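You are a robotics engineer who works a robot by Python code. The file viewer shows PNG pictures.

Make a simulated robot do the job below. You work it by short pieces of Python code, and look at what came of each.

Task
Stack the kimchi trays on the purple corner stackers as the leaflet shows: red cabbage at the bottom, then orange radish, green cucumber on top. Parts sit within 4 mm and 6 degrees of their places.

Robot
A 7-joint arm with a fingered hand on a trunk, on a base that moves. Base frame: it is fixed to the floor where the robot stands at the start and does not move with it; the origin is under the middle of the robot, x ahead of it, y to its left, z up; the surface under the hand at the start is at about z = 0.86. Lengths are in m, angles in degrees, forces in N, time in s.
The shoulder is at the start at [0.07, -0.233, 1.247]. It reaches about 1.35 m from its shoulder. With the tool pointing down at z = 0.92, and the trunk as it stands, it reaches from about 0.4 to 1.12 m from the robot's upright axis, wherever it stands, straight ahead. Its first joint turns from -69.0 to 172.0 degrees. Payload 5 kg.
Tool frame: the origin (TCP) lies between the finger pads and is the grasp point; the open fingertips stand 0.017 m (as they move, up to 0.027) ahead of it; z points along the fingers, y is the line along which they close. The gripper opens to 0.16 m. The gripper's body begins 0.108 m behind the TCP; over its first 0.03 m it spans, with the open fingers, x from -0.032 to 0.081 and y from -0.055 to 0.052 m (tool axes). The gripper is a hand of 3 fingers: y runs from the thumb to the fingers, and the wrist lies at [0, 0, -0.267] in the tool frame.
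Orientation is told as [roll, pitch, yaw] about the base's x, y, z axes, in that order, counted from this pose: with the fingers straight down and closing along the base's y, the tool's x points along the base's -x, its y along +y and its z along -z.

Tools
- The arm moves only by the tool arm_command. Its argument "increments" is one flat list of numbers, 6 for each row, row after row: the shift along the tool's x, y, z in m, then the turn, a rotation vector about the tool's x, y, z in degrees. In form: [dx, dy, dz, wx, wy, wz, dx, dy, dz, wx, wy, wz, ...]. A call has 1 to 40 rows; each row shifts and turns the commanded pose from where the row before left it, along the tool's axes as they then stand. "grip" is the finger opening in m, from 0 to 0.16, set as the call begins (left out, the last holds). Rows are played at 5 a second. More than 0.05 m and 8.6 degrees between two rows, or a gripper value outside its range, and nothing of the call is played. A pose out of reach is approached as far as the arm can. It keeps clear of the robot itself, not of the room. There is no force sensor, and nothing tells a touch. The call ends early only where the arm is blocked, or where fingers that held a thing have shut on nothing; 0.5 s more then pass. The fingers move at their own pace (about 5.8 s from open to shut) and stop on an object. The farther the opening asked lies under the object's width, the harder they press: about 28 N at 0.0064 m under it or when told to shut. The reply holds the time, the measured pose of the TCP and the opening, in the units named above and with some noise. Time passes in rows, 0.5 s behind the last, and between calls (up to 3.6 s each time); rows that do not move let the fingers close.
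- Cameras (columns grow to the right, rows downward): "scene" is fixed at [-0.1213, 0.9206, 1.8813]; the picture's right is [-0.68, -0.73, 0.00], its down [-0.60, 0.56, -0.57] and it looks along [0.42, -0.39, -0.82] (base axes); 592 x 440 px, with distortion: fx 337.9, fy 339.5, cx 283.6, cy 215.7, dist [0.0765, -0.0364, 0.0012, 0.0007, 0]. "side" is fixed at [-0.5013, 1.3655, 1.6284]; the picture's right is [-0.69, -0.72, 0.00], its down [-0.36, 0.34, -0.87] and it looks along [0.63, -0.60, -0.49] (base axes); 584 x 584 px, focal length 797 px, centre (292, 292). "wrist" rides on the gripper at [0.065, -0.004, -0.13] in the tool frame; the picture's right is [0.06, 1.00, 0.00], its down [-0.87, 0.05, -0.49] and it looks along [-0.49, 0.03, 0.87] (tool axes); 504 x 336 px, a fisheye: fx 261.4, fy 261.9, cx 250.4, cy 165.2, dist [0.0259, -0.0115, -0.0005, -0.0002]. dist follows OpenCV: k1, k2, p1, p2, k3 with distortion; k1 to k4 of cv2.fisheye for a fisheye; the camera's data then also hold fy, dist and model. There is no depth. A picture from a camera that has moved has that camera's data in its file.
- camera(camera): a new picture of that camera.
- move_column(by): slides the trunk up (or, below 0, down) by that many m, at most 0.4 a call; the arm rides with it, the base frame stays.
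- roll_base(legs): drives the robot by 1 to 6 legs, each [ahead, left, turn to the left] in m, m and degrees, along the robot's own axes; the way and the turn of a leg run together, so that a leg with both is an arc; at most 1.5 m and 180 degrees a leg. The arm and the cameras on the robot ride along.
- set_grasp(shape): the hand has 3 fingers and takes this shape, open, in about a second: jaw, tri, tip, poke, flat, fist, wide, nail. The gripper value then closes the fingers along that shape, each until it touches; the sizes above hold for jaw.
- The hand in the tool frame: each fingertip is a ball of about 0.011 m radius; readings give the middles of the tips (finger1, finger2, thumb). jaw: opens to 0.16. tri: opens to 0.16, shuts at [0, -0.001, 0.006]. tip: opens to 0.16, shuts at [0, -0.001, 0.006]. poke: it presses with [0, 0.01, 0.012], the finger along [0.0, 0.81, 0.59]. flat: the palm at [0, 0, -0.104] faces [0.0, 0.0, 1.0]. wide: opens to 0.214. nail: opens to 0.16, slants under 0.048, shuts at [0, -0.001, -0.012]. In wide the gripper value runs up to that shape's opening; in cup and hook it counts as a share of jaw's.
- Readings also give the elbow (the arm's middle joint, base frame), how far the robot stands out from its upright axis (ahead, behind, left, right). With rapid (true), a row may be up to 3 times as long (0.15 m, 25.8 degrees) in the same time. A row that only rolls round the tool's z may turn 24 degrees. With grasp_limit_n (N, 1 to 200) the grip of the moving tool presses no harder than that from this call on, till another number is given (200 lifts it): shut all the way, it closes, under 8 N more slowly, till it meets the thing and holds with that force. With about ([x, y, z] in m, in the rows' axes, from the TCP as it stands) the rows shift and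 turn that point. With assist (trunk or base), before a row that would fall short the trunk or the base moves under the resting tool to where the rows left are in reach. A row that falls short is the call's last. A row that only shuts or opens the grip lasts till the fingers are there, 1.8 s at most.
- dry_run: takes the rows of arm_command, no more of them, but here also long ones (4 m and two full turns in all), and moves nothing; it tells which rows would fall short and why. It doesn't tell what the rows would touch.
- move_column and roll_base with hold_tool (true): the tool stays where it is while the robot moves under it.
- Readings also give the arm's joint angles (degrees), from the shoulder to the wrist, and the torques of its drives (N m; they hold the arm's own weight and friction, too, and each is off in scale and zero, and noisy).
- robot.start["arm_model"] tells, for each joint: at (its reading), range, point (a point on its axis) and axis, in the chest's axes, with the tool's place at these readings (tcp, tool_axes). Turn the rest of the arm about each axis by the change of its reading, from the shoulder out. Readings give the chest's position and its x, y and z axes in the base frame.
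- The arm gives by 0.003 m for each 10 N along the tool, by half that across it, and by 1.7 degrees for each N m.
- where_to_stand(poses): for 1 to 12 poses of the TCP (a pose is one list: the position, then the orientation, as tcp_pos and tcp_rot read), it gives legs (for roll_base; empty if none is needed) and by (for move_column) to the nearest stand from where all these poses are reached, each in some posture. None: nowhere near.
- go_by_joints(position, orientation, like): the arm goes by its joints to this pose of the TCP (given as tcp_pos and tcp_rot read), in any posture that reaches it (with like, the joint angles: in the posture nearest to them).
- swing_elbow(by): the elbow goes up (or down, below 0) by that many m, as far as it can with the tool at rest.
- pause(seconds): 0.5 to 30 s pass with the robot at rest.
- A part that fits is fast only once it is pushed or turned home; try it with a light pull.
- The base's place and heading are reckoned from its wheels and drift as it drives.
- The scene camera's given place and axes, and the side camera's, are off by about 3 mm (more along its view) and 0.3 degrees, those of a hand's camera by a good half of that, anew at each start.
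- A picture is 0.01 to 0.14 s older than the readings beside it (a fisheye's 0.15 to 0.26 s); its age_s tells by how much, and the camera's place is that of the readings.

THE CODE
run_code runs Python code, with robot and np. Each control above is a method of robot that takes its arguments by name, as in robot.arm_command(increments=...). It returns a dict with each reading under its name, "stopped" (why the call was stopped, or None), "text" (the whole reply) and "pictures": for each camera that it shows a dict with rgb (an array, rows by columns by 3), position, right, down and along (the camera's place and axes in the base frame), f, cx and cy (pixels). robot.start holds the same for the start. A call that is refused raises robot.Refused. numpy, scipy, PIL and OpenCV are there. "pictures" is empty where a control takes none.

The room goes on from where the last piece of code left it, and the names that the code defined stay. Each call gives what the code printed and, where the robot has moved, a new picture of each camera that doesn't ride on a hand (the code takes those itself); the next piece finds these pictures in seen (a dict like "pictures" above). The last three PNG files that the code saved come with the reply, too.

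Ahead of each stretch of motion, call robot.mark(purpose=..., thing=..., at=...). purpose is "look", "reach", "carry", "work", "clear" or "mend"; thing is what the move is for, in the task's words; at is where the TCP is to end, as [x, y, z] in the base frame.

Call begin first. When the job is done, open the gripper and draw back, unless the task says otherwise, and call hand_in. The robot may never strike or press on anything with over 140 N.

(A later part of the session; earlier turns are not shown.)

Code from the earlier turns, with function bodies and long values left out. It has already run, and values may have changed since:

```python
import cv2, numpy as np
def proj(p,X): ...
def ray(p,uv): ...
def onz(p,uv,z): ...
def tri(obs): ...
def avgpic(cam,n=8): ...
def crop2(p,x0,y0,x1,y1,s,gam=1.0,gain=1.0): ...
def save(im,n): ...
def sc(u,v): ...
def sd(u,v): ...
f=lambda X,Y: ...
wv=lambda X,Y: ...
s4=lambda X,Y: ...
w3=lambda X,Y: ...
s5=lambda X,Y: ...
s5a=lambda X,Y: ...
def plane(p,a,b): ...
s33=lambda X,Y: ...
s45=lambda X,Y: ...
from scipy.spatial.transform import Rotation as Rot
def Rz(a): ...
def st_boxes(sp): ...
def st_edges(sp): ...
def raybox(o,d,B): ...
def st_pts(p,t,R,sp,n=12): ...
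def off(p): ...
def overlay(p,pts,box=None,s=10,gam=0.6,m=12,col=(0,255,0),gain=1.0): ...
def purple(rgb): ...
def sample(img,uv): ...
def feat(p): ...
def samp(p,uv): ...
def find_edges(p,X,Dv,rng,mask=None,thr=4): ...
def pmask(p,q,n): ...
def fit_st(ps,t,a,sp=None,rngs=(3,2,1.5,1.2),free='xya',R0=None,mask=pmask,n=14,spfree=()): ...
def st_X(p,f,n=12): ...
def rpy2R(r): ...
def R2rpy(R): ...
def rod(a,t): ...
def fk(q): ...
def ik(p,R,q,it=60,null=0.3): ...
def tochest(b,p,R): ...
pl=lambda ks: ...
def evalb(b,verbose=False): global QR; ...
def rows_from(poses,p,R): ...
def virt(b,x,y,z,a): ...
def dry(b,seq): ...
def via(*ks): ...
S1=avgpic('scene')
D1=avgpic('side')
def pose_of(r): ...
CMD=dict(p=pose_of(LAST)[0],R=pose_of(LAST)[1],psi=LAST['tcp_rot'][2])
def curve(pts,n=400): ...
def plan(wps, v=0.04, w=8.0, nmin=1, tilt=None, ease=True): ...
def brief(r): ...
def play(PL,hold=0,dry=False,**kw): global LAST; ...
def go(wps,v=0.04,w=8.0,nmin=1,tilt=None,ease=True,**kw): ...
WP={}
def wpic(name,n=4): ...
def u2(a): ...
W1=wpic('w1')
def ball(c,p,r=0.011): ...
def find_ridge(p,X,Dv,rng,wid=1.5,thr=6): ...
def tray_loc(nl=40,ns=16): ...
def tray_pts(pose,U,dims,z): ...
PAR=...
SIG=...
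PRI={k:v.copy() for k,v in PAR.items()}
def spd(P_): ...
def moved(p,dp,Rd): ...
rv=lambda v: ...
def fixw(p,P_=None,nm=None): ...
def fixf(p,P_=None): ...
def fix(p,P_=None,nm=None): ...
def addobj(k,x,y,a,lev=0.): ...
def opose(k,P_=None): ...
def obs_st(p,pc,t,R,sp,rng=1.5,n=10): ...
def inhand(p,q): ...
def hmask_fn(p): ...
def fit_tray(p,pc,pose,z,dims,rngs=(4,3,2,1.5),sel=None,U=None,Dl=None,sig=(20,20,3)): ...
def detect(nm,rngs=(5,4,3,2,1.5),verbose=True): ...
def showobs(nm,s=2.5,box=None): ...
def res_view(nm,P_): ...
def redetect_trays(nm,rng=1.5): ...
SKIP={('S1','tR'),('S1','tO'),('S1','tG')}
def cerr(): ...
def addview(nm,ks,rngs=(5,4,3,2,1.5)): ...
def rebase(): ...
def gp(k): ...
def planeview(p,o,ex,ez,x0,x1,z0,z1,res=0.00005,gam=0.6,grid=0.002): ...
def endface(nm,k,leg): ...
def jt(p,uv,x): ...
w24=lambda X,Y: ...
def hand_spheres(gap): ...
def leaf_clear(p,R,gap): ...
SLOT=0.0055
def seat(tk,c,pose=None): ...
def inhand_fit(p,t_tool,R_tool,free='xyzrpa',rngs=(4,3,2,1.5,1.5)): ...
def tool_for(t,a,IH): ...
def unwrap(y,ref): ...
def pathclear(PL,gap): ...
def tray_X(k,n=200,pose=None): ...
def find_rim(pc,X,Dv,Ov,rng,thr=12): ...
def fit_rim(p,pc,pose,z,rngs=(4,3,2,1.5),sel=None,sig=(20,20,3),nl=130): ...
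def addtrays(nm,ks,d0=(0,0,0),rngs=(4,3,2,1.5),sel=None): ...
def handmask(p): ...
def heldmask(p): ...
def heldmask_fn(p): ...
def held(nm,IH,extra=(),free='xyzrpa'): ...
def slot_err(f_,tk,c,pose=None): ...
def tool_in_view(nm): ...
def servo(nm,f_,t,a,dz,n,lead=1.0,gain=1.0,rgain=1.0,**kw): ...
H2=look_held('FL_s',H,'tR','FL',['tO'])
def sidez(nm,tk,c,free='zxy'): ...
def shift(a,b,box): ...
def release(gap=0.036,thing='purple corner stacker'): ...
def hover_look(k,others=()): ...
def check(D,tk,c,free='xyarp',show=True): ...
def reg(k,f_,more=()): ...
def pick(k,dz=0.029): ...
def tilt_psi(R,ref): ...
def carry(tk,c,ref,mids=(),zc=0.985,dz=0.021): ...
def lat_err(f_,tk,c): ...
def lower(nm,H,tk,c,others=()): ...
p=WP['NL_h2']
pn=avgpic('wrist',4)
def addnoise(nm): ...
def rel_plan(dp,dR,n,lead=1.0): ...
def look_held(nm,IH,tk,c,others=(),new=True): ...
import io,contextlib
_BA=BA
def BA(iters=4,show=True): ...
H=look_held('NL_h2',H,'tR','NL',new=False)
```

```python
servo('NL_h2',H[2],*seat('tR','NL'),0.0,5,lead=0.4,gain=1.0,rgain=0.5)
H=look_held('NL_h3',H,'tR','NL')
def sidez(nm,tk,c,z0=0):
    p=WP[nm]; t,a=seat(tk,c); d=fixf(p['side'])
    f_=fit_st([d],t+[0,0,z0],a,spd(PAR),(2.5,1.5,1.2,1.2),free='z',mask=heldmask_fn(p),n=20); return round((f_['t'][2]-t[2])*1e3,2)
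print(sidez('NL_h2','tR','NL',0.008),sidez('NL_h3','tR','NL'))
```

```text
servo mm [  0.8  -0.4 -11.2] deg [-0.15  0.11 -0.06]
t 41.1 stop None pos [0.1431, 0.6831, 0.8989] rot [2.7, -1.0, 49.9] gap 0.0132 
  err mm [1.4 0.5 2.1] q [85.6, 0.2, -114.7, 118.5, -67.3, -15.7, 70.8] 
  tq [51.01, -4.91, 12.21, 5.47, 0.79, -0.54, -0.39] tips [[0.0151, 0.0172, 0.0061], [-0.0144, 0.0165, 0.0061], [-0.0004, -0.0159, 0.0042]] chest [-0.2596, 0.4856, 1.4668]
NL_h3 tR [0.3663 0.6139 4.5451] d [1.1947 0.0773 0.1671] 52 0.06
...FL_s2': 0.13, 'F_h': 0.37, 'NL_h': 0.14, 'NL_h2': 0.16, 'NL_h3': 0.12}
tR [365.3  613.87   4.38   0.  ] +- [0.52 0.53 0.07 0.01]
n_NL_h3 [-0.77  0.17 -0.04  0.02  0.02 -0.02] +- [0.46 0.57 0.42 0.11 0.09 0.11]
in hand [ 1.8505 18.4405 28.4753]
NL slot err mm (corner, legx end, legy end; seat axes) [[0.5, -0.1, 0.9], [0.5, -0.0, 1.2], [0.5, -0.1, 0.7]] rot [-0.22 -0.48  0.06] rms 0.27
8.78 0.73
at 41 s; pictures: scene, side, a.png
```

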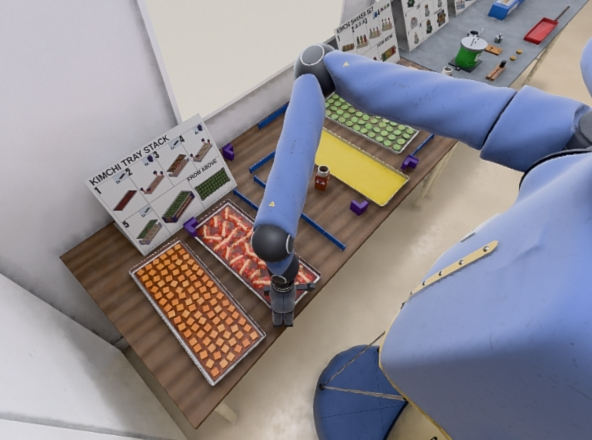

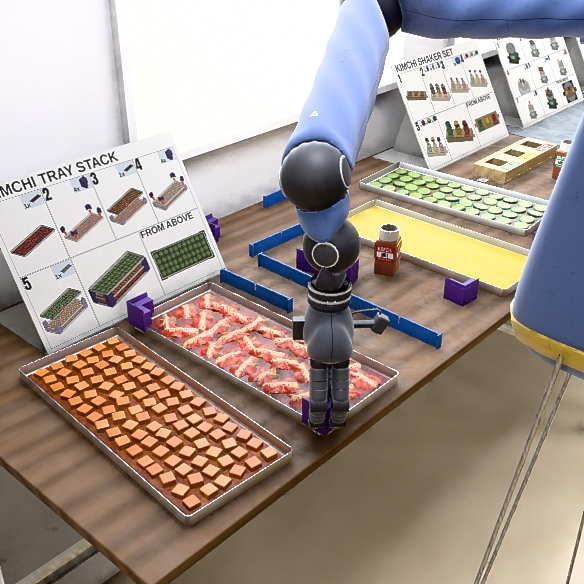

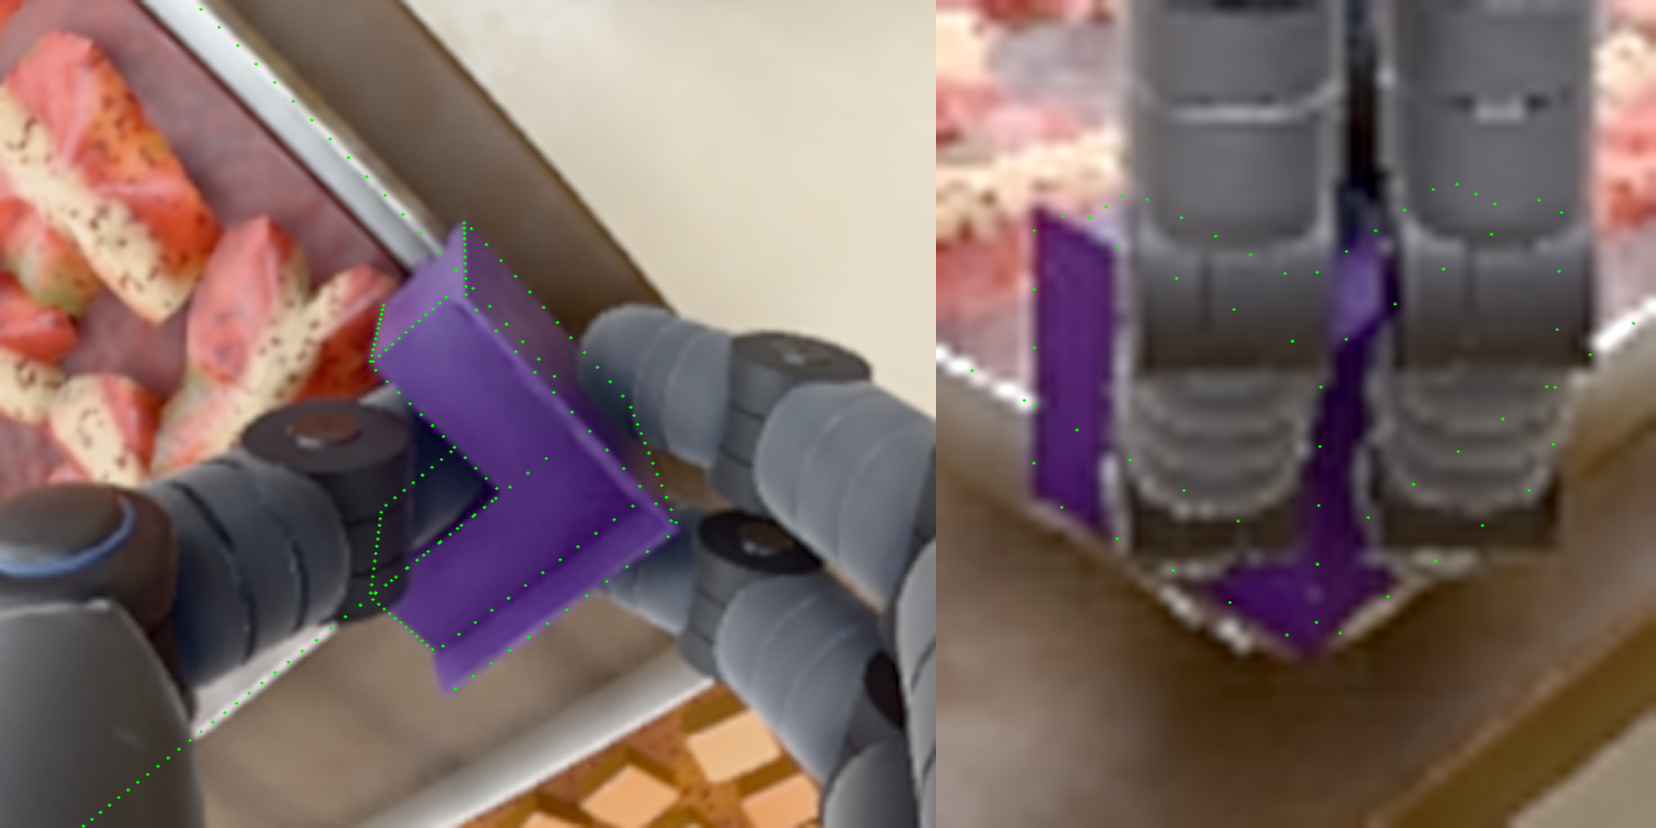

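```python
def reach(k,ref=None,mids=(),up=0.05,zh=0.94):
    rebase(); g,psi=gp(k); c=CMD['p']; p0=CMD['psi']; psi=unwrap(psi,0 if ref is None else ref)
    PL=plan([[c[0],c[1],c[2]+up,p0],[c[0],c[1],c[2]+up+0.05,p0]]+list(mids)+[[g[0],g[1],1.01,psi],[g[0],g[1],zh,psi]],tilt=[0,0])
    assert pathclear(PL,0.038)>0.003
    robot.mark(purpose='reach',thing='purple corner stacker',at=[g[0],g[1],0.89]); play(PL,grip=0.04)
    return hover_look(k)
release(); fG=reach('G')
D=avgpic('side'); save(np.hstack([check(D,'tR','FL'),check(D,'tR','NL')]),'b.png')
```

```text
t 42.2 stop None pos [0.1434, 0.6831, 0.8991] rot [2.7, -1.0, 49.9] gap 0.0381 
  err mm [ 0.3  0.  -2.3] q [85.6, 0.3, -114.6, 118.6, -67.3, -15.8, 70.8] 
  tq [54.06, -4.46, 13.65, 5.95, 0.68, -0.59, -0.37] tips [[0.0153, 0.0293, 0.0061], [-0.0143, 0.0282, 0.0064], [0.0002, -0.0313, 0.0057]] chest [-0.2592, 0.486, 1.4667]
rows 18 leaflet 0.4182 wall 0.5556
t 46.8 stop None pos [0.2372, 0.2109, 0.9395] rot [0.1, 0.1, 44.9] gap 0.0411 
  err mm [ 0.2 -0.4 -0.5] q [94.6, 58.5, -123.1, 134.0, -66.7, -18.1, 31.2] 
  tq [40.55, -6.25, 11.42, 6.24, 0.45, -0.35, -0.29] tips [[0.0146, 0.0311, 0.0061], [-0.0155, 0.0309, 0.0057], [0.0, -0.032, 0.0053]] chest [-0.2596, 0.4802, 1.4671]
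G seen [0.2238 0.2261 0.8597] 134.3 d mm [ 1.5 -0.1  0. ] rms 0.38 172
FL slot err mm (corner, legx end, legy end; seat axes) [[-0.7, 0.6, -0.1], [-0.7, 1.0, -0.5], [-1.1, 0.6, -0.3]] rot [-0.32  0.57  0.56] rms 0.28
NL slot err mm (corner, legx end, legy end; seat axes) [[0.1, 1.1, -0.0], [0.1, 0.6, -0.2], [0.5, 1.1, 0.1]] rot [ 0.15  0.29 -0.6 ] rms 0.29
at 47 s; pictures: scene, side, a.png, b.png
```

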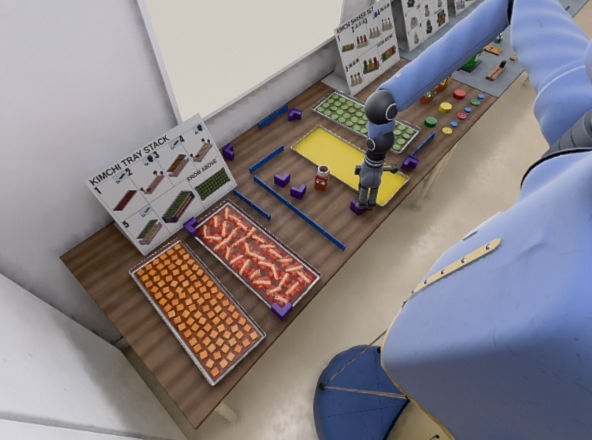

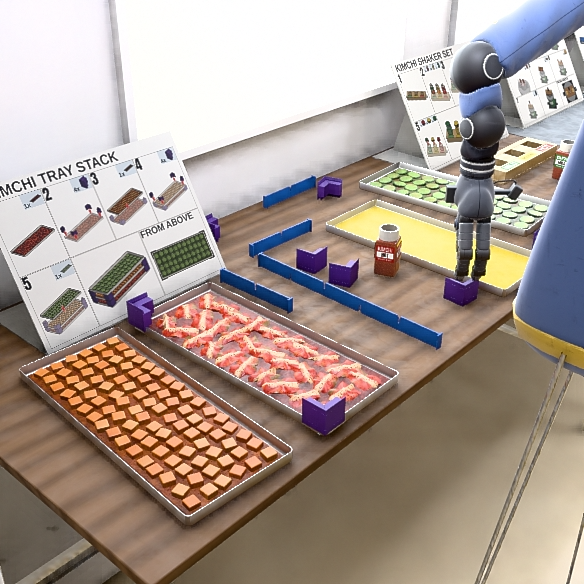

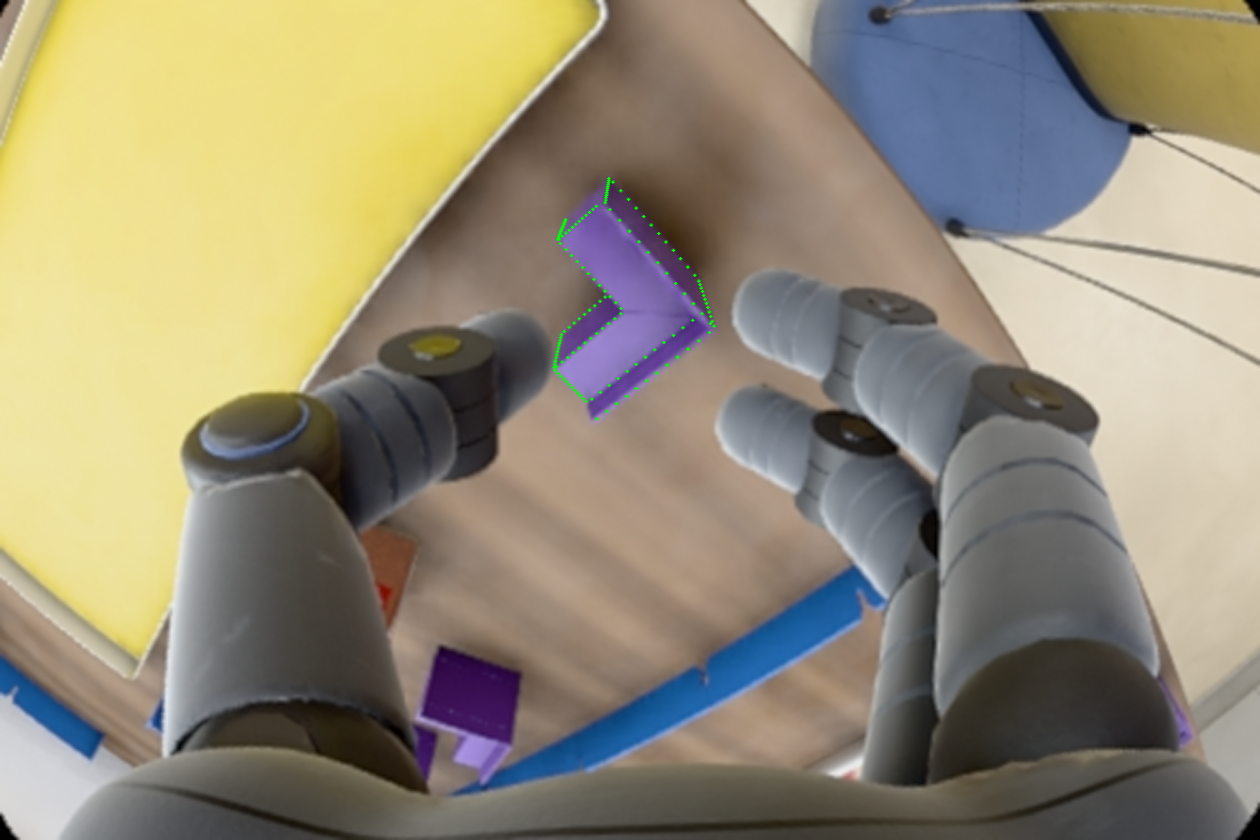

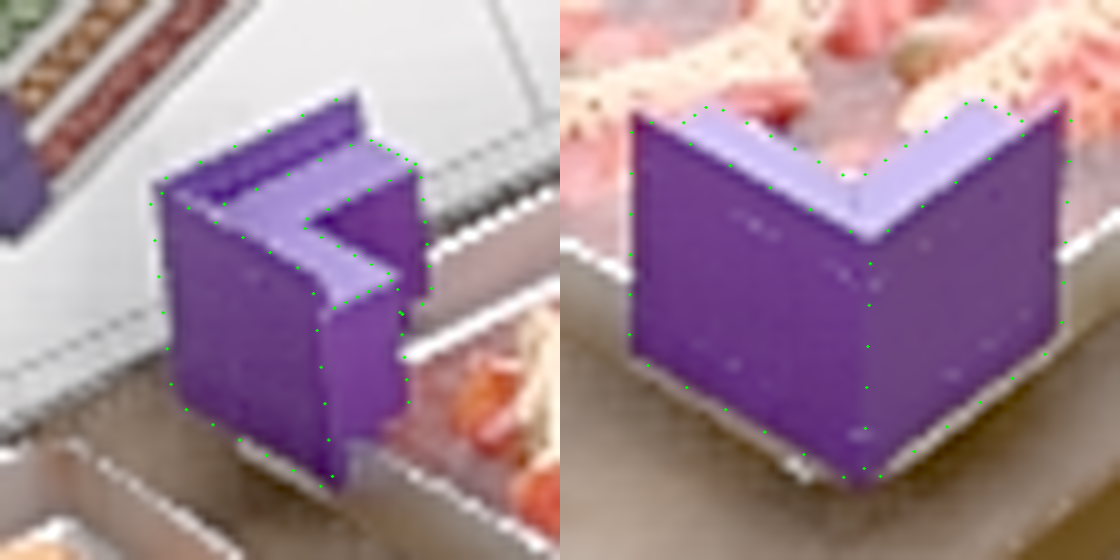

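```python
IH0=(np.array([0.0005,0.0198,0.0293]),Rot.from_matrix([H2[1],H[1]]).mean().as_matrix())
reg('G',fG); pick('G'); carry('tR','NR',138,dz=0.019)
H=look_held('NR_h',IH0,'tR','NR'); print(sidez('NR_h','tR','NR',0.019))
save(showobs('NR_h'),'b.png')
```

```text
... 'F_h': 0.37, 'NL_h': 0.15, 'NL_h2': 0.17, 'NL_h3': 0.12, 'G_h': 0.34}
wc [-0.61 -3.11 -2.49  0.06 -0.02  0.01] +- [0.55 0.55 2.36 0.07 0.08 0.07]
zt [859.81] +- [2.42]
G [222.82 226.19 134.4   -0.  ] +- [0.64 0.77 0.37 0.01]
n_G_h [-0.71  0.06  0.19 -0.    0.03  0.02] +- [0.57 0.62 0.64 0.11 0.11 0.12]
t 49.0 stop None pos [0.2377, 0.2112, 0.8905] rot [0.1, 0.1, 44.3] gap 0.0411 
  err mm [-0.4  0.1  1.8] q [90.1, 57.1, -124.9, 130.4, -62.2, -21.8, 28.3] 
  tq [40.92, -3.48, 11.19, 7.07, 0.58, -0.6, -0.38] tips [[0.0146, 0.0311, 0.0061], [-0.0155, 0.0309, 0.0057], [0.0, -0.032, 0.0053]] chest [-0.2595, 0.4803, 1.4668]
t 51.0 stop None pos [0.2377, 0.2112, 0.8905] rot [0.1, 0.1, 44.3] gap 0.0153 
  err mm [-0.4  0.1  1.8] q [90.1, 57.1, -124.9, 130.3, -62.2, -21.8, 28.3] 
  tq [41.09, -4.24, 11.4, 7.11, 0.51, -0.6, -0.34] tips [[0.0148, 0.0195, 0.0061], [-0.0147, 0.0177, 0.0054], [0.0, -0.0179, 0.0045]] chest [-0.2595, 0.4802, 1.4668]
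rows 16 leaflet 0.4119 wall 0.5595
t 54.7 stop None pos [0.1559, 0.5112, 0.9157] rot [2.3, -0.9, 139.8] gap 0.0143 
  err mm [ 0.6 -1.7 -2.3] q [88.4, 15.6, -118.2, 131.0, -68.9, -17.2, -22.7] 
  tq [53.14, -3.96, 11.97, 6.63, 0.61, -0.51, -0.37] tips [[0.0148, 0.0174, 0.0057], [-0.0151, 0.0171, 0.0063], [0.0, -0.0179, 0.0045]] chest [-0.2571, 0.4858, 1.4665]
NR_h tR [0.3654 0.6131 4.5092] d [ 0.0884 -0.7978  0.1163] 53 0.05
... 'NL_h': 0.14, 'NL_h2': 0.16, 'NL_h3': 0.12, 'G_h': 0.34, 'NR_h': 0.1}
tR [365.42 613.61   4.4    0.  ] +- [0.5  0.39 0.07 0.01]
n_NR_h [-0.05  0.46 -0.06  0.02  0.02 -0.02] +- [0.8  0.62 0.51 0.1  0.11 0.11]
in hand [ 1.2702 20.7887 28.1864]
NR slot err mm (corner, legx end, legy end; seat axes) [[0.2, -1.9, 17.4], [0.2, -1.0, 17.5], [-0.7, -1.9, 16.3]] rot [-1.46 -0.16  1.27] rms 0.47
18.06
at 55 s; pictures: scene, side, a.png, b.png
```

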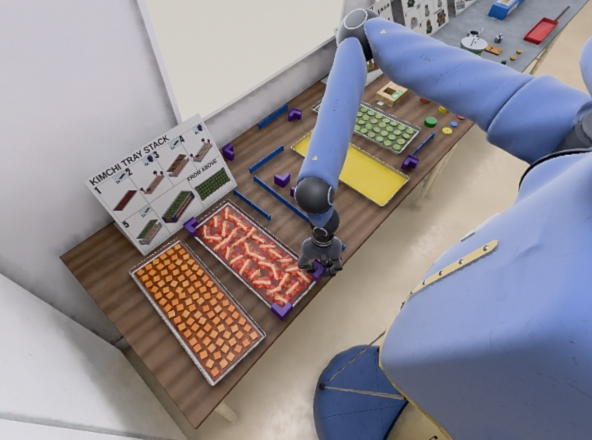

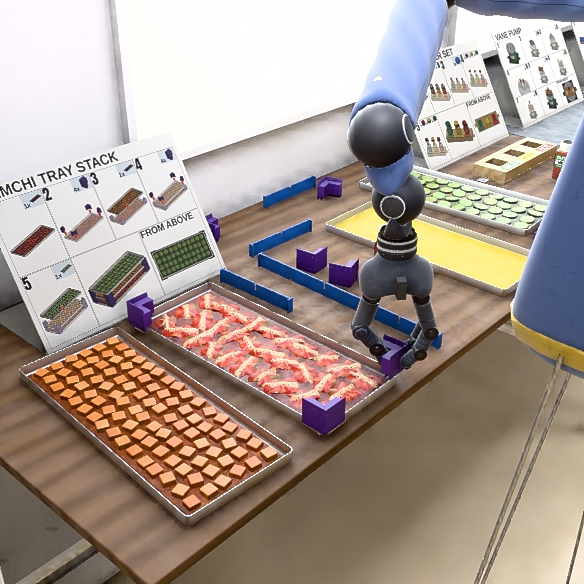

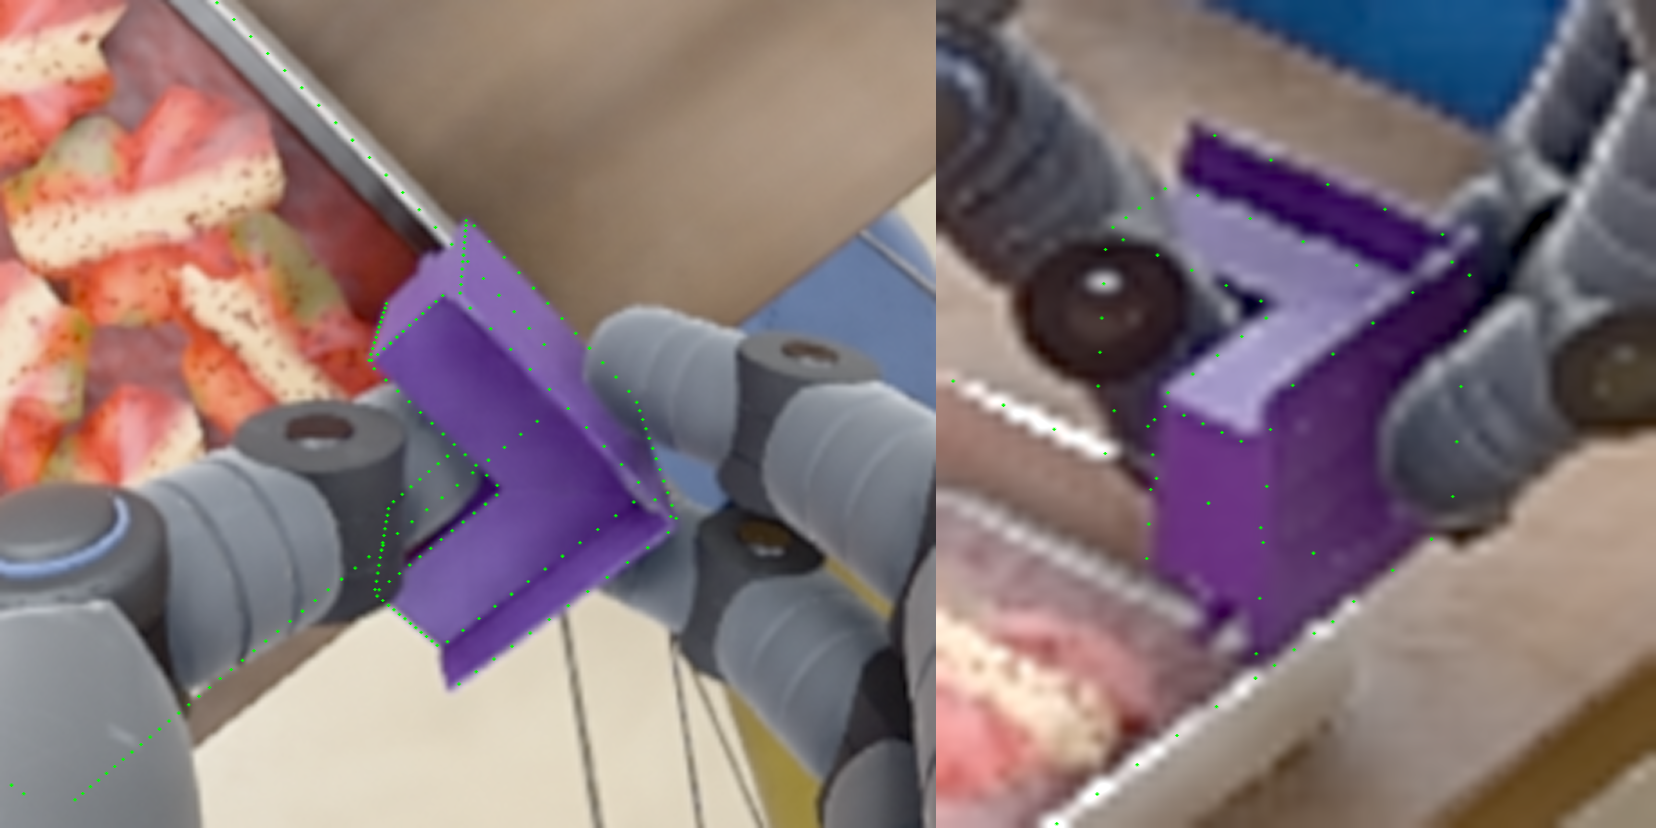

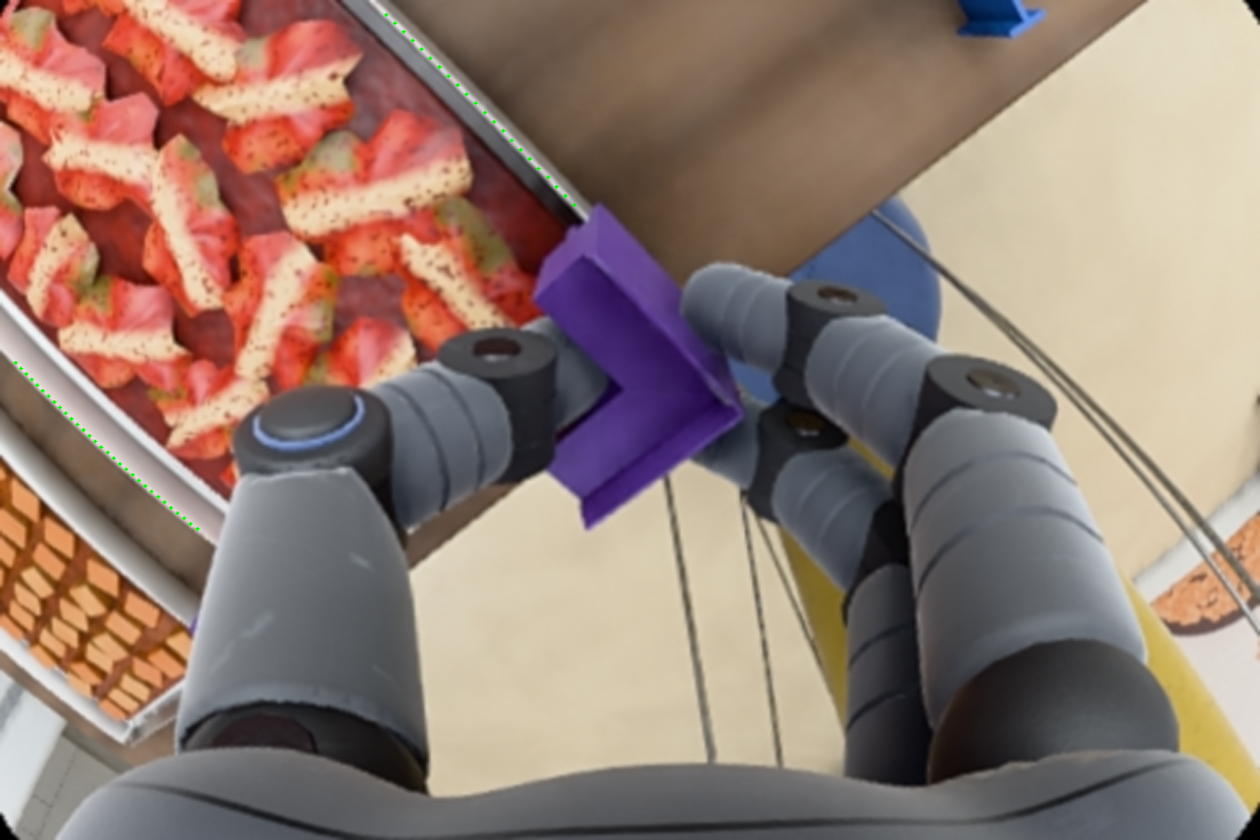

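```python
H=held('NR_h',H,[WP['NR_h']['side']]); slot_err(H[2],'tR','NR'); print(H[0])
def lower(nm,H,tk,c,others=(),useside=True):
    servo(nm,H[2],*seat(tk,c),0.012,3,lead=0.8,gain=0.9,rgain=0.8)
    H=look_held(nm+'2',H,tk,c,others)
    if useside: H=held(nm+'2',H,[WP[nm+'2']['side']]); slot_err(H[2],tk,c)
    if lat_err(H[2],tk,c)>0.0018: print('NOT ALIGNED'); return H
    servo(nm+'2',H[2],*seat(tk,c),-0.0015,5,lead=0.4,gain=0.7,rgain=0.5)
    H=look_held(nm+'3',H,tk,c,others); print('side z',sidez(nm+'3',tk,c)); return H
H=lower('NR_h',H,'tR','NR')
```

```text
NR slot err mm (corner, legx end, legy end; seat axes) [[0.2, -1.8, 17.8], [0.2, -1.2, 17.8], [-0.4, -1.8, 17.2]] rot [-0.87  0.01  0.86] rms 0.27
[0.0011 0.0207 0.0278]
servo mm [-0.1  1.1 -5.6] deg [ 0.69  0.05 -0.69]
t 55.4 stop None pos [0.1552, 0.5126, 0.9105] rot [1.9, -1.5, 139.3] gap 0.0144 
  err mm [-0.6  0.3  0.4] q [87.7, 16.2, -118.3, 130.7, -68.2, -18.1, -23.2] 
  tq [54.67, -4.23, 11.89, 6.9, 0.6, -0.48, -0.28] tips [[0.0148, 0.0174, 0.0057], [-0.0151, 0.0171, 0.0063], [0.0, -0.0179, 0.0045]] chest [-0.257, 0.486, 1.4665]
NR_h2 tR [0.3626 0.615  4.6117] d [-2.8201  1.436   0.2106] 53 0.07
...'NL_h2': 0.16, 'NL_h3': 0.11, 'G_h': 0.34, 'NR_h': 0.1, 'NR_h2': 0.14}
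tR [365.35 613.82   4.4    0.  ] +- [0.49 0.34 0.07 0.01]
n_NR_h2 [ 0.06 -0.63  0.07 -0.03  0.02 -0.03] +- [0.8  0.52 0.5  0.1  0.11 0.11]
in hand [ 1.0718 20.4357 29.0598]
NR slot err mm (corner, legx end, legy end; seat axes) [[-0.3, -1.1, 11.4], [-0.3, -0.6, 11.4], [-0.8, -1.1, 10.9]] rot [-0.67  0.03  0.65] rms 0.49
NR slot err mm (corner, legx end, legy end; seat axes) [[-0.6, -0.8, 11.3], [-0.6, -0.5, 11.1], [-0.8, -0.8, 11.3]] rot [-0.02  0.37  0.36] rms 0.26
servo mm [  0.3   0.5 -12.8] deg [ 0.02 -0.19 -0.18]
t 56.6 stop None pos [0.1566, 0.5137, 0.8996] rot [1.8, -1.5, 138.7] gap 0.0149 
  err mm [1.1 0.6 1.9] q [87.0, 16.0, -119.2, 129.7, -67.3, -18.9, -23.8] 
  tq [51.37, -4.79, 11.65, 6.63, 0.95, -0.15, -0.31] tips [[0.0148, 0.0174, 0.0057], [-0.0151, 0.0171, 0.0063], [0.0, -0.0179, 0.0045]] chest [-0.2572, 0.4859, 1.4665]
NR_h3 tR [0.3657 0.6136 4.2403] d [ 0.3262 -0.1877 -0.1611] 62 0.15
...'NL_h3': 0.11, 'G_h': 0.34, 'NR_h': 0.1, 'NR_h2': 0.13, 'NR_h3': 0.09}
tR [365.37 613.89   4.4    0.  ] +- [0.39 0.3  0.07 0.01]
n_NR_h3 [-0.03 -0.28  0.32  0.02  0.   -0.  ] +- [0.62 0.46 0.5  0.1  0.11 0.11]
in hand [ 0.8809 21.3436 29.1355]
NR slot err mm (corner, legx end, legy end; seat axes) [[0.3, -0.1, 0.6], [0.3, -0.1, 0.8], [0.3, -0.1, -0.5]] rot [-1.61 -0.25 -0.02] rms 0.45
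side z -0.13
at 57 s; pictures: scene, side, a.png
```

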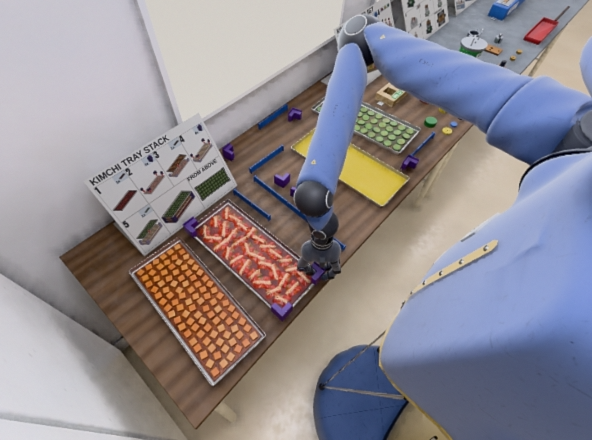

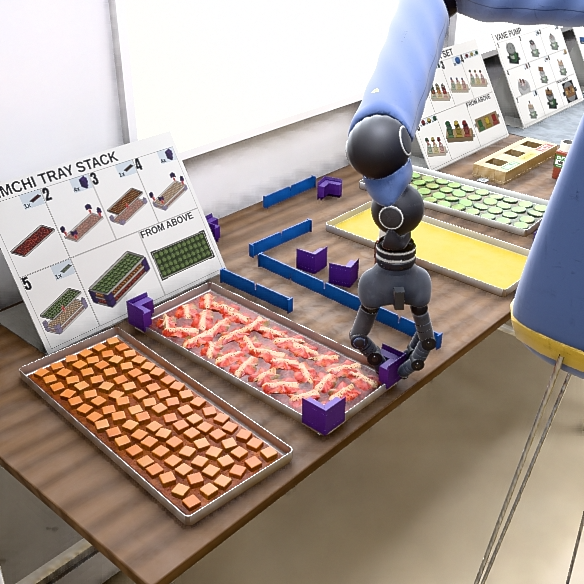

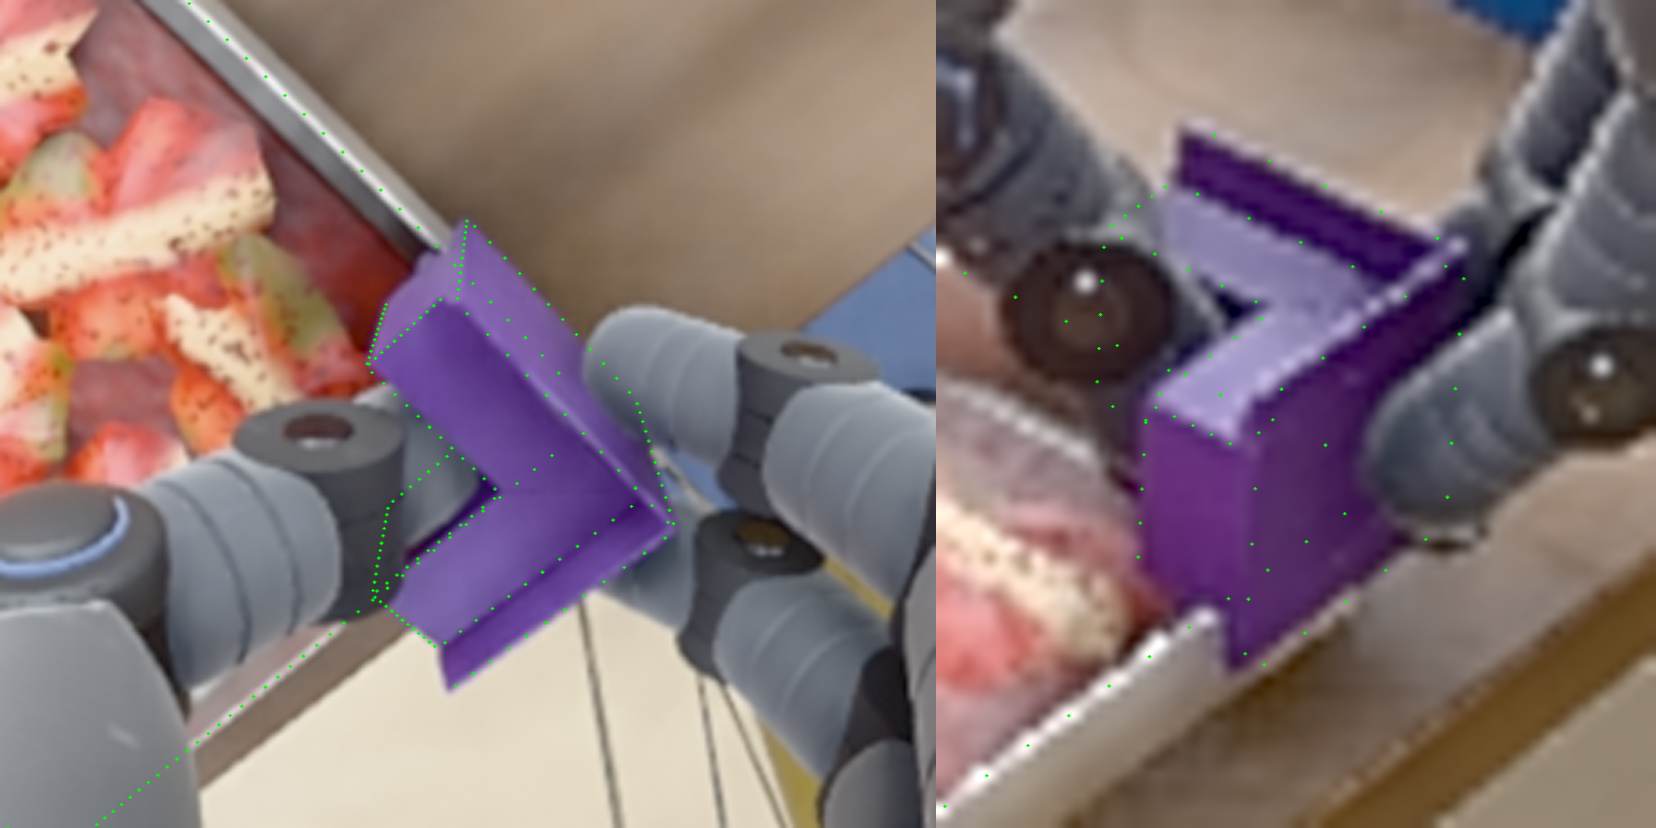

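```python
Dc,Sc,W1c=fixf(D1),fixf(S1),fixw(W1,None,'w1')
print('divider far top',tri([(Dc,s4(130,476)),(W1c,w3(865,553))]),'near top',tri([(Dc,s4(400,595)),(W1c,w3(903,274))]))
print('bottle top',tri([(Dc,s4(798,312)),(W1c,w3(393,207)),(Sc,s5(618,545))]))
release(); fE=reach('E',60)
D=avgpic('side'); save(np.hstack([check(D,'tR',c) for c in('FL','NL','NR')]),'b.png')
```

```text
divider far top (array([0.609 , 0.4964, 0.8894]), [array([-0.2, -0.1]), array([-0.1, -0.2])]) near top (array([0.4307, 0.4797, 0.8893]), [array([0.2, 0.1]), array([0.1, 0.2])])
bottle top (array([0.4129, 0.2263, 0.9595]), [array([-0.3,  0. ]), array([-0.4, -0.4]), array([-0.,  0.])])
t 57.7 stop None pos [0.1553, 0.513, 0.9004] rot [1.8, -1.6, 138.8] gap 0.0366 
  err mm [-1.3 -0.7 -1.7] q [87.1, 16.0, -119.2, 129.9, -67.4, -18.8, -23.6] 
  tq [53.82, -3.62, 11.84, 6.67, 0.57, -0.35, -0.36] tips [[0.0151, 0.0278, 0.0065], [-0.0151, 0.0286, 0.0069], [-0.0002, -0.0302, 0.0044]] chest [-0.2571, 0.4861, 1.4664]
rows 14 leaflet 0.2277 wall 0.3319
t 61.0 stop None pos [0.4375, 0.3219, 0.9416] rot [-0.1, 0.1, 67.9] gap 0.04 
  err mm [-0.   1.3  1.6] q [94.2, 40.4, -117.1, 109.7, -66.1, -5.4, 4.5] 
  tq [60.36, -4.51, 14.58, 3.34, 0.51, -0.42, -0.31] tips [[0.015, 0.0303, 0.0053], [-0.015, 0.031, 0.0073], [0.0002, -0.0325, 0.0056]] chest [-0.2583, 0.4825, 1.4645]
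E seen [0.4196 0.3299 0.8599] 156.4 d mm [1.5 1.3 0. ] rms 0.3 172
FL slot err mm (corner, legx end, legy end; seat axes) [[-0.6, 0.6, -0.1], [-0.6, 0.9, -0.4], [-1.0, 0.6, -0.4]] rot [-0.39  0.51  0.53] rms 0.26
NL slot err mm (corner, legx end, legy end; seat axes) [[-0.0, 1.0, -0.1], [-0.0, 0.4, -0.5], [0.7, 1.0, -0.3]] rot [-0.26  0.55 -0.97] rms 0.32
NR slot err mm (corner, legx end, legy end; seat axes) [[1.1, 0.8, -0.0], [1.1, 0.8, -0.0], [1.2, 0.8, -0.4]] rot [-0.45 -0.04 -0.06] rms 0.23
at 61 s; pictures: scene, side, a.png, b.png
```

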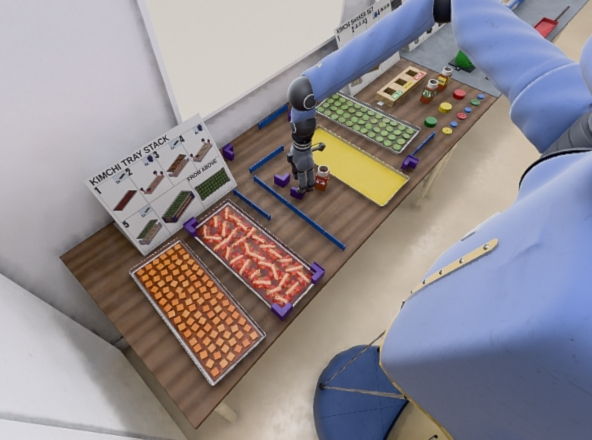

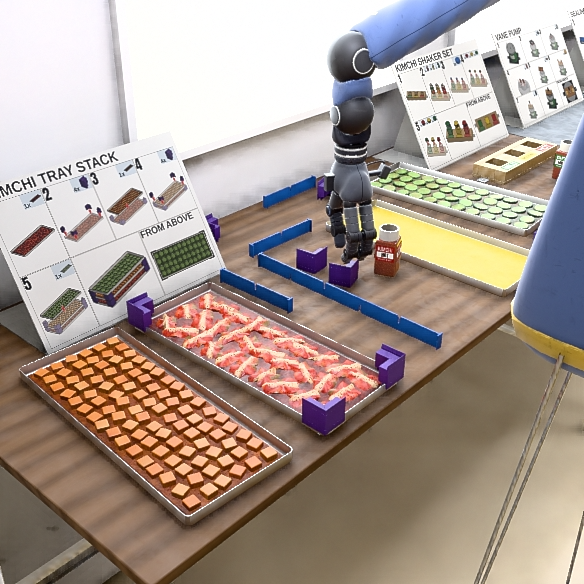

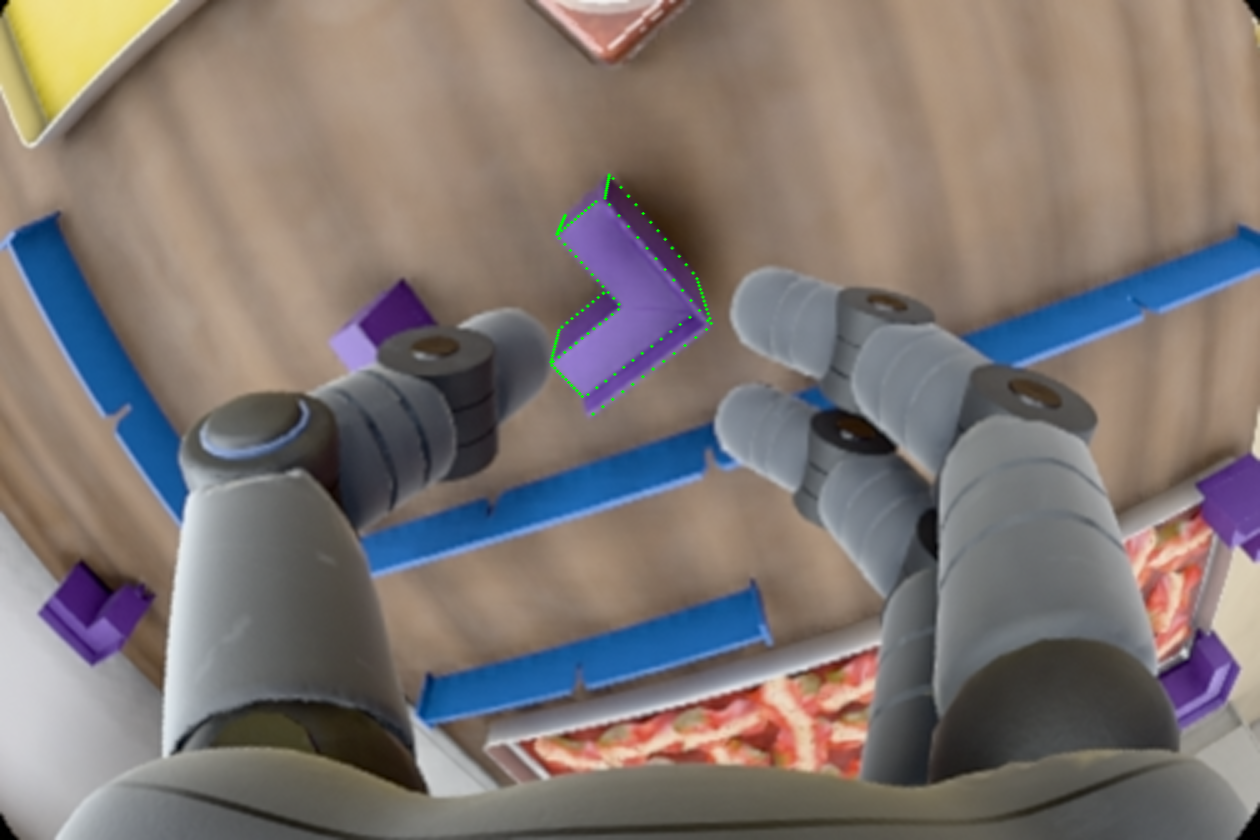

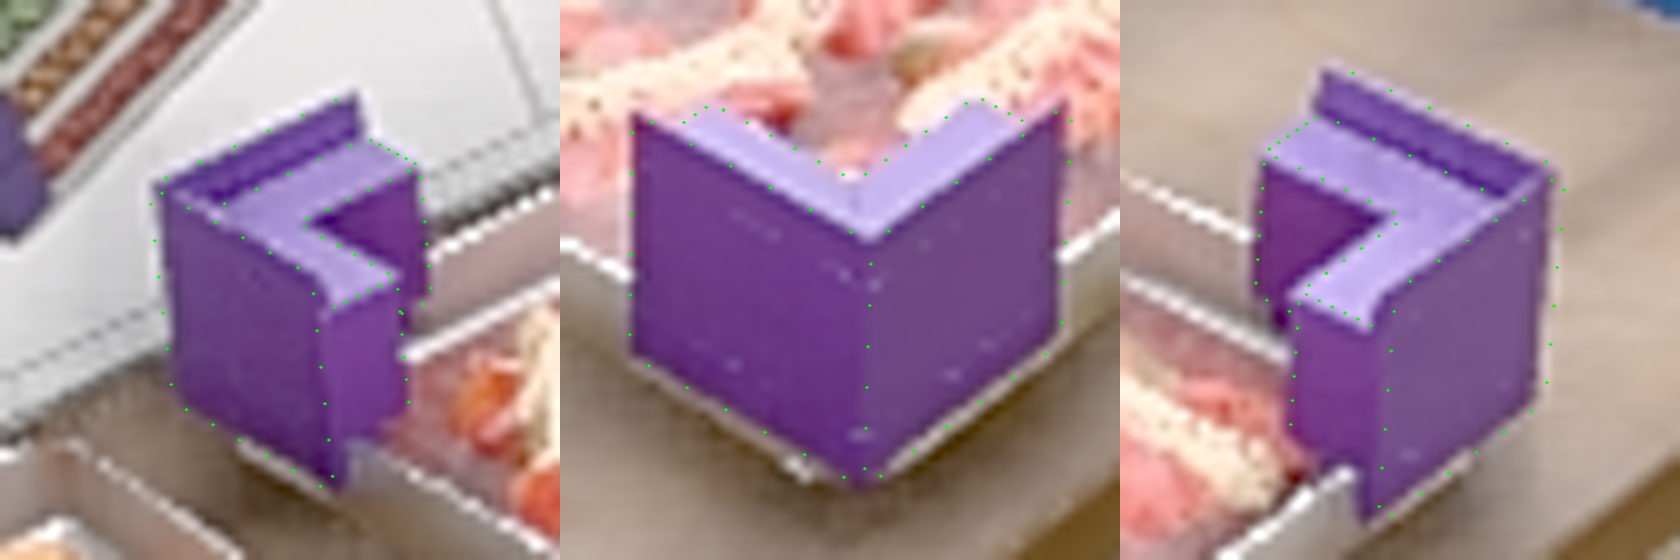

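```python
reg('E',fE)
# test the whole way before gripping
rebase(); p,R=tool_for(*seat('tR','FR'),IH0); tl,psi=tilt_psi(R,228); s=CMD['p']
play(plan([[s[0],s[1],0.99,CMD['psi']],[p[0]-0.03,p[1]-0.03,0.99,psi-10],[p[0],p[1],0.98,psi],[p[0],p[1],p[2],psi+8]],tilt=tl),dry=True)
```

```text
..., 'G_h': 0.34, 'NR_h': 0.1, 'NR_h2': 0.13, 'NR_h3': 0.09, 'E_h': 0.32}
wc [-0.6  -3.06 -2.68  0.05 -0.03 -0.  ] +- [0.42 0.35 2.34 0.07 0.08 0.07]
zt [860.] +- [2.41]
E [418.47 329.22 156.72  -0.  ] +- [0.43 0.42 0.33 0.01]
n_E_h [-0.7  -0.48  0.14 -0.03  0.06  0.04] +- [0.52 0.53 0.62 0.11 0.11 0.12]
25 every row is in reach
fingertips at the last pose, as now bent (base frame): [[0.623, 0.542, 0.894], [0.608, 0.516, 0.893], [0.563, 0.563, 0.892]]
at 61 s; pictures: scene, side
```

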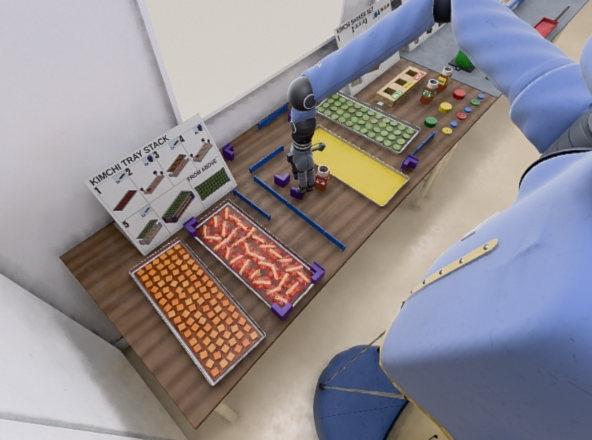

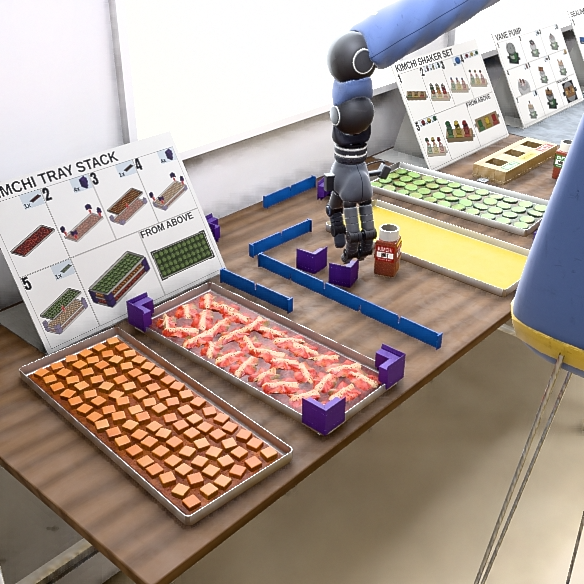

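```python
def carry(tk,c,ref,mids=(),zc=0.99,dz=0.019):
    rebase(); p,R=tool_for(*seat(tk,c),IH0); tl,psi=tilt_psi(R,ref); s=CMD['p']; p0=CMD['psi']
    PL=plan([[s[0],s[1],s[2]+0.04,p0],[s[0],s[1],zc,p0]]+list(mids)+[[p[0],p[1],max(zc,p[2]+0.08),psi],[p[0],p[1],p[2]+dz,psi]],tilt=tl)
    assert pathclear(PL,0.015)>0.004
    robot.mark(purpose='carry',thing='purple corner stacker',at=p.tolist()); play(PL)
pick('E'); carry('tR','FR',228)
H=look_held('FR_h',IH0,'tR','FR'); H=held('FR_h',H,[WP['FR_h']['side']]); slot_err(H[2],'tR','FR'); print(H[0])
save(showobs('FR_h'),'b.png')
```

```text
t 62.4 stop None pos [0.4393, 0.3207, 0.8893] rot [0.0, 0.2, 66.8] gap 0.04 
  err mm [ 0.9 -0.6  0.4] q [89.9, 39.5, -117.7, 106.6, -63.6, -8.1, 3.5] 
  tq [59.7, -3.27, 14.11, 4.34, 0.59, -0.56, -0.33] tips [[0.015, 0.0303, 0.0053], [-0.015, 0.031, 0.0073], [0.0002, -0.0325, 0.0056]] chest [-0.258, 0.4822, 1.4644]
t 64.4 stop None pos [0.4396, 0.3205, 0.8889] rot [-0.1, 0.2, 66.8] gap 0.0156 
  err mm [ 1.2 -0.8 -0. ] q [89.9, 39.5, -117.7, 106.6, -63.5, -8.1, 3.4] 
  tq [59.85, -3.9, 14.0, 4.14, 0.53, -0.54, -0.34] tips [[0.0153, 0.0186, 0.0062], [-0.015, 0.0166, 0.0061], [0.0003, -0.0188, 0.004]] chest [-0.2581, 0.4822, 1.4644]
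rows 25 leaflet 0.0181 wall 0.1727
t 70.0 stop None pos [0.5893, 0.5454, 0.9185] rot [2.7, -0.7, -130.4] gap 0.0144 
  err mm [ 1.  -0.7  0.4] q [98.2, 8.1, -130.6, 79.5, -54.3, 12.4, -151.7] 
  tq [72.41, -3.41, 11.86, -0.75, 0.41, -0.65, -0.33] tips [[0.0153, 0.0186, 0.0062], [-0.015, 0.0166, 0.0061], [0.0003, -0.0188, 0.004]] chest [-0.2567, 0.4856, 1.4667]
FR_h tR [0.3657 0.6149 4.6545] d [0.2994 0.9743 0.24  ] 70 0.28
... 'NR_h': 0.1, 'NR_h2': 0.13, 'NR_h3': 0.09, 'E_h': 0.32, 'FR_h': 0.14}
tR [365.55 614.07   4.41   0.  ] +- [0.32 0.27 0.06 0.01]
n_FR_h [-0.41 -0.46 -0.64 -0.05 -0.07 -0.02] +- [0.51 0.61 0.64 0.11 0.08 0.11]
in hand [ 0.2145 19.5175 27.7382]
FR slot err mm (corner, legx end, legy end; seat axes) [[-1.4, 0.1, 20.3], [-1.5, 0.9, 19.1], [-2.3, 0.1, 20.0]] rot [-0.32  1.61  1.21] rms 0.33
FR slot err mm (corner, legx end, legy end; seat axes) [[-1.0, -0.1, 20.9], [-1.0, 0.6, 20.0], [-1.7, -0.1, 20.6]] rot [-0.42  1.25  1.01] rms 0.37
[0.0006 0.0194 0.0271]
at 70 s; pictures: scene, side, a.png, b.png
```

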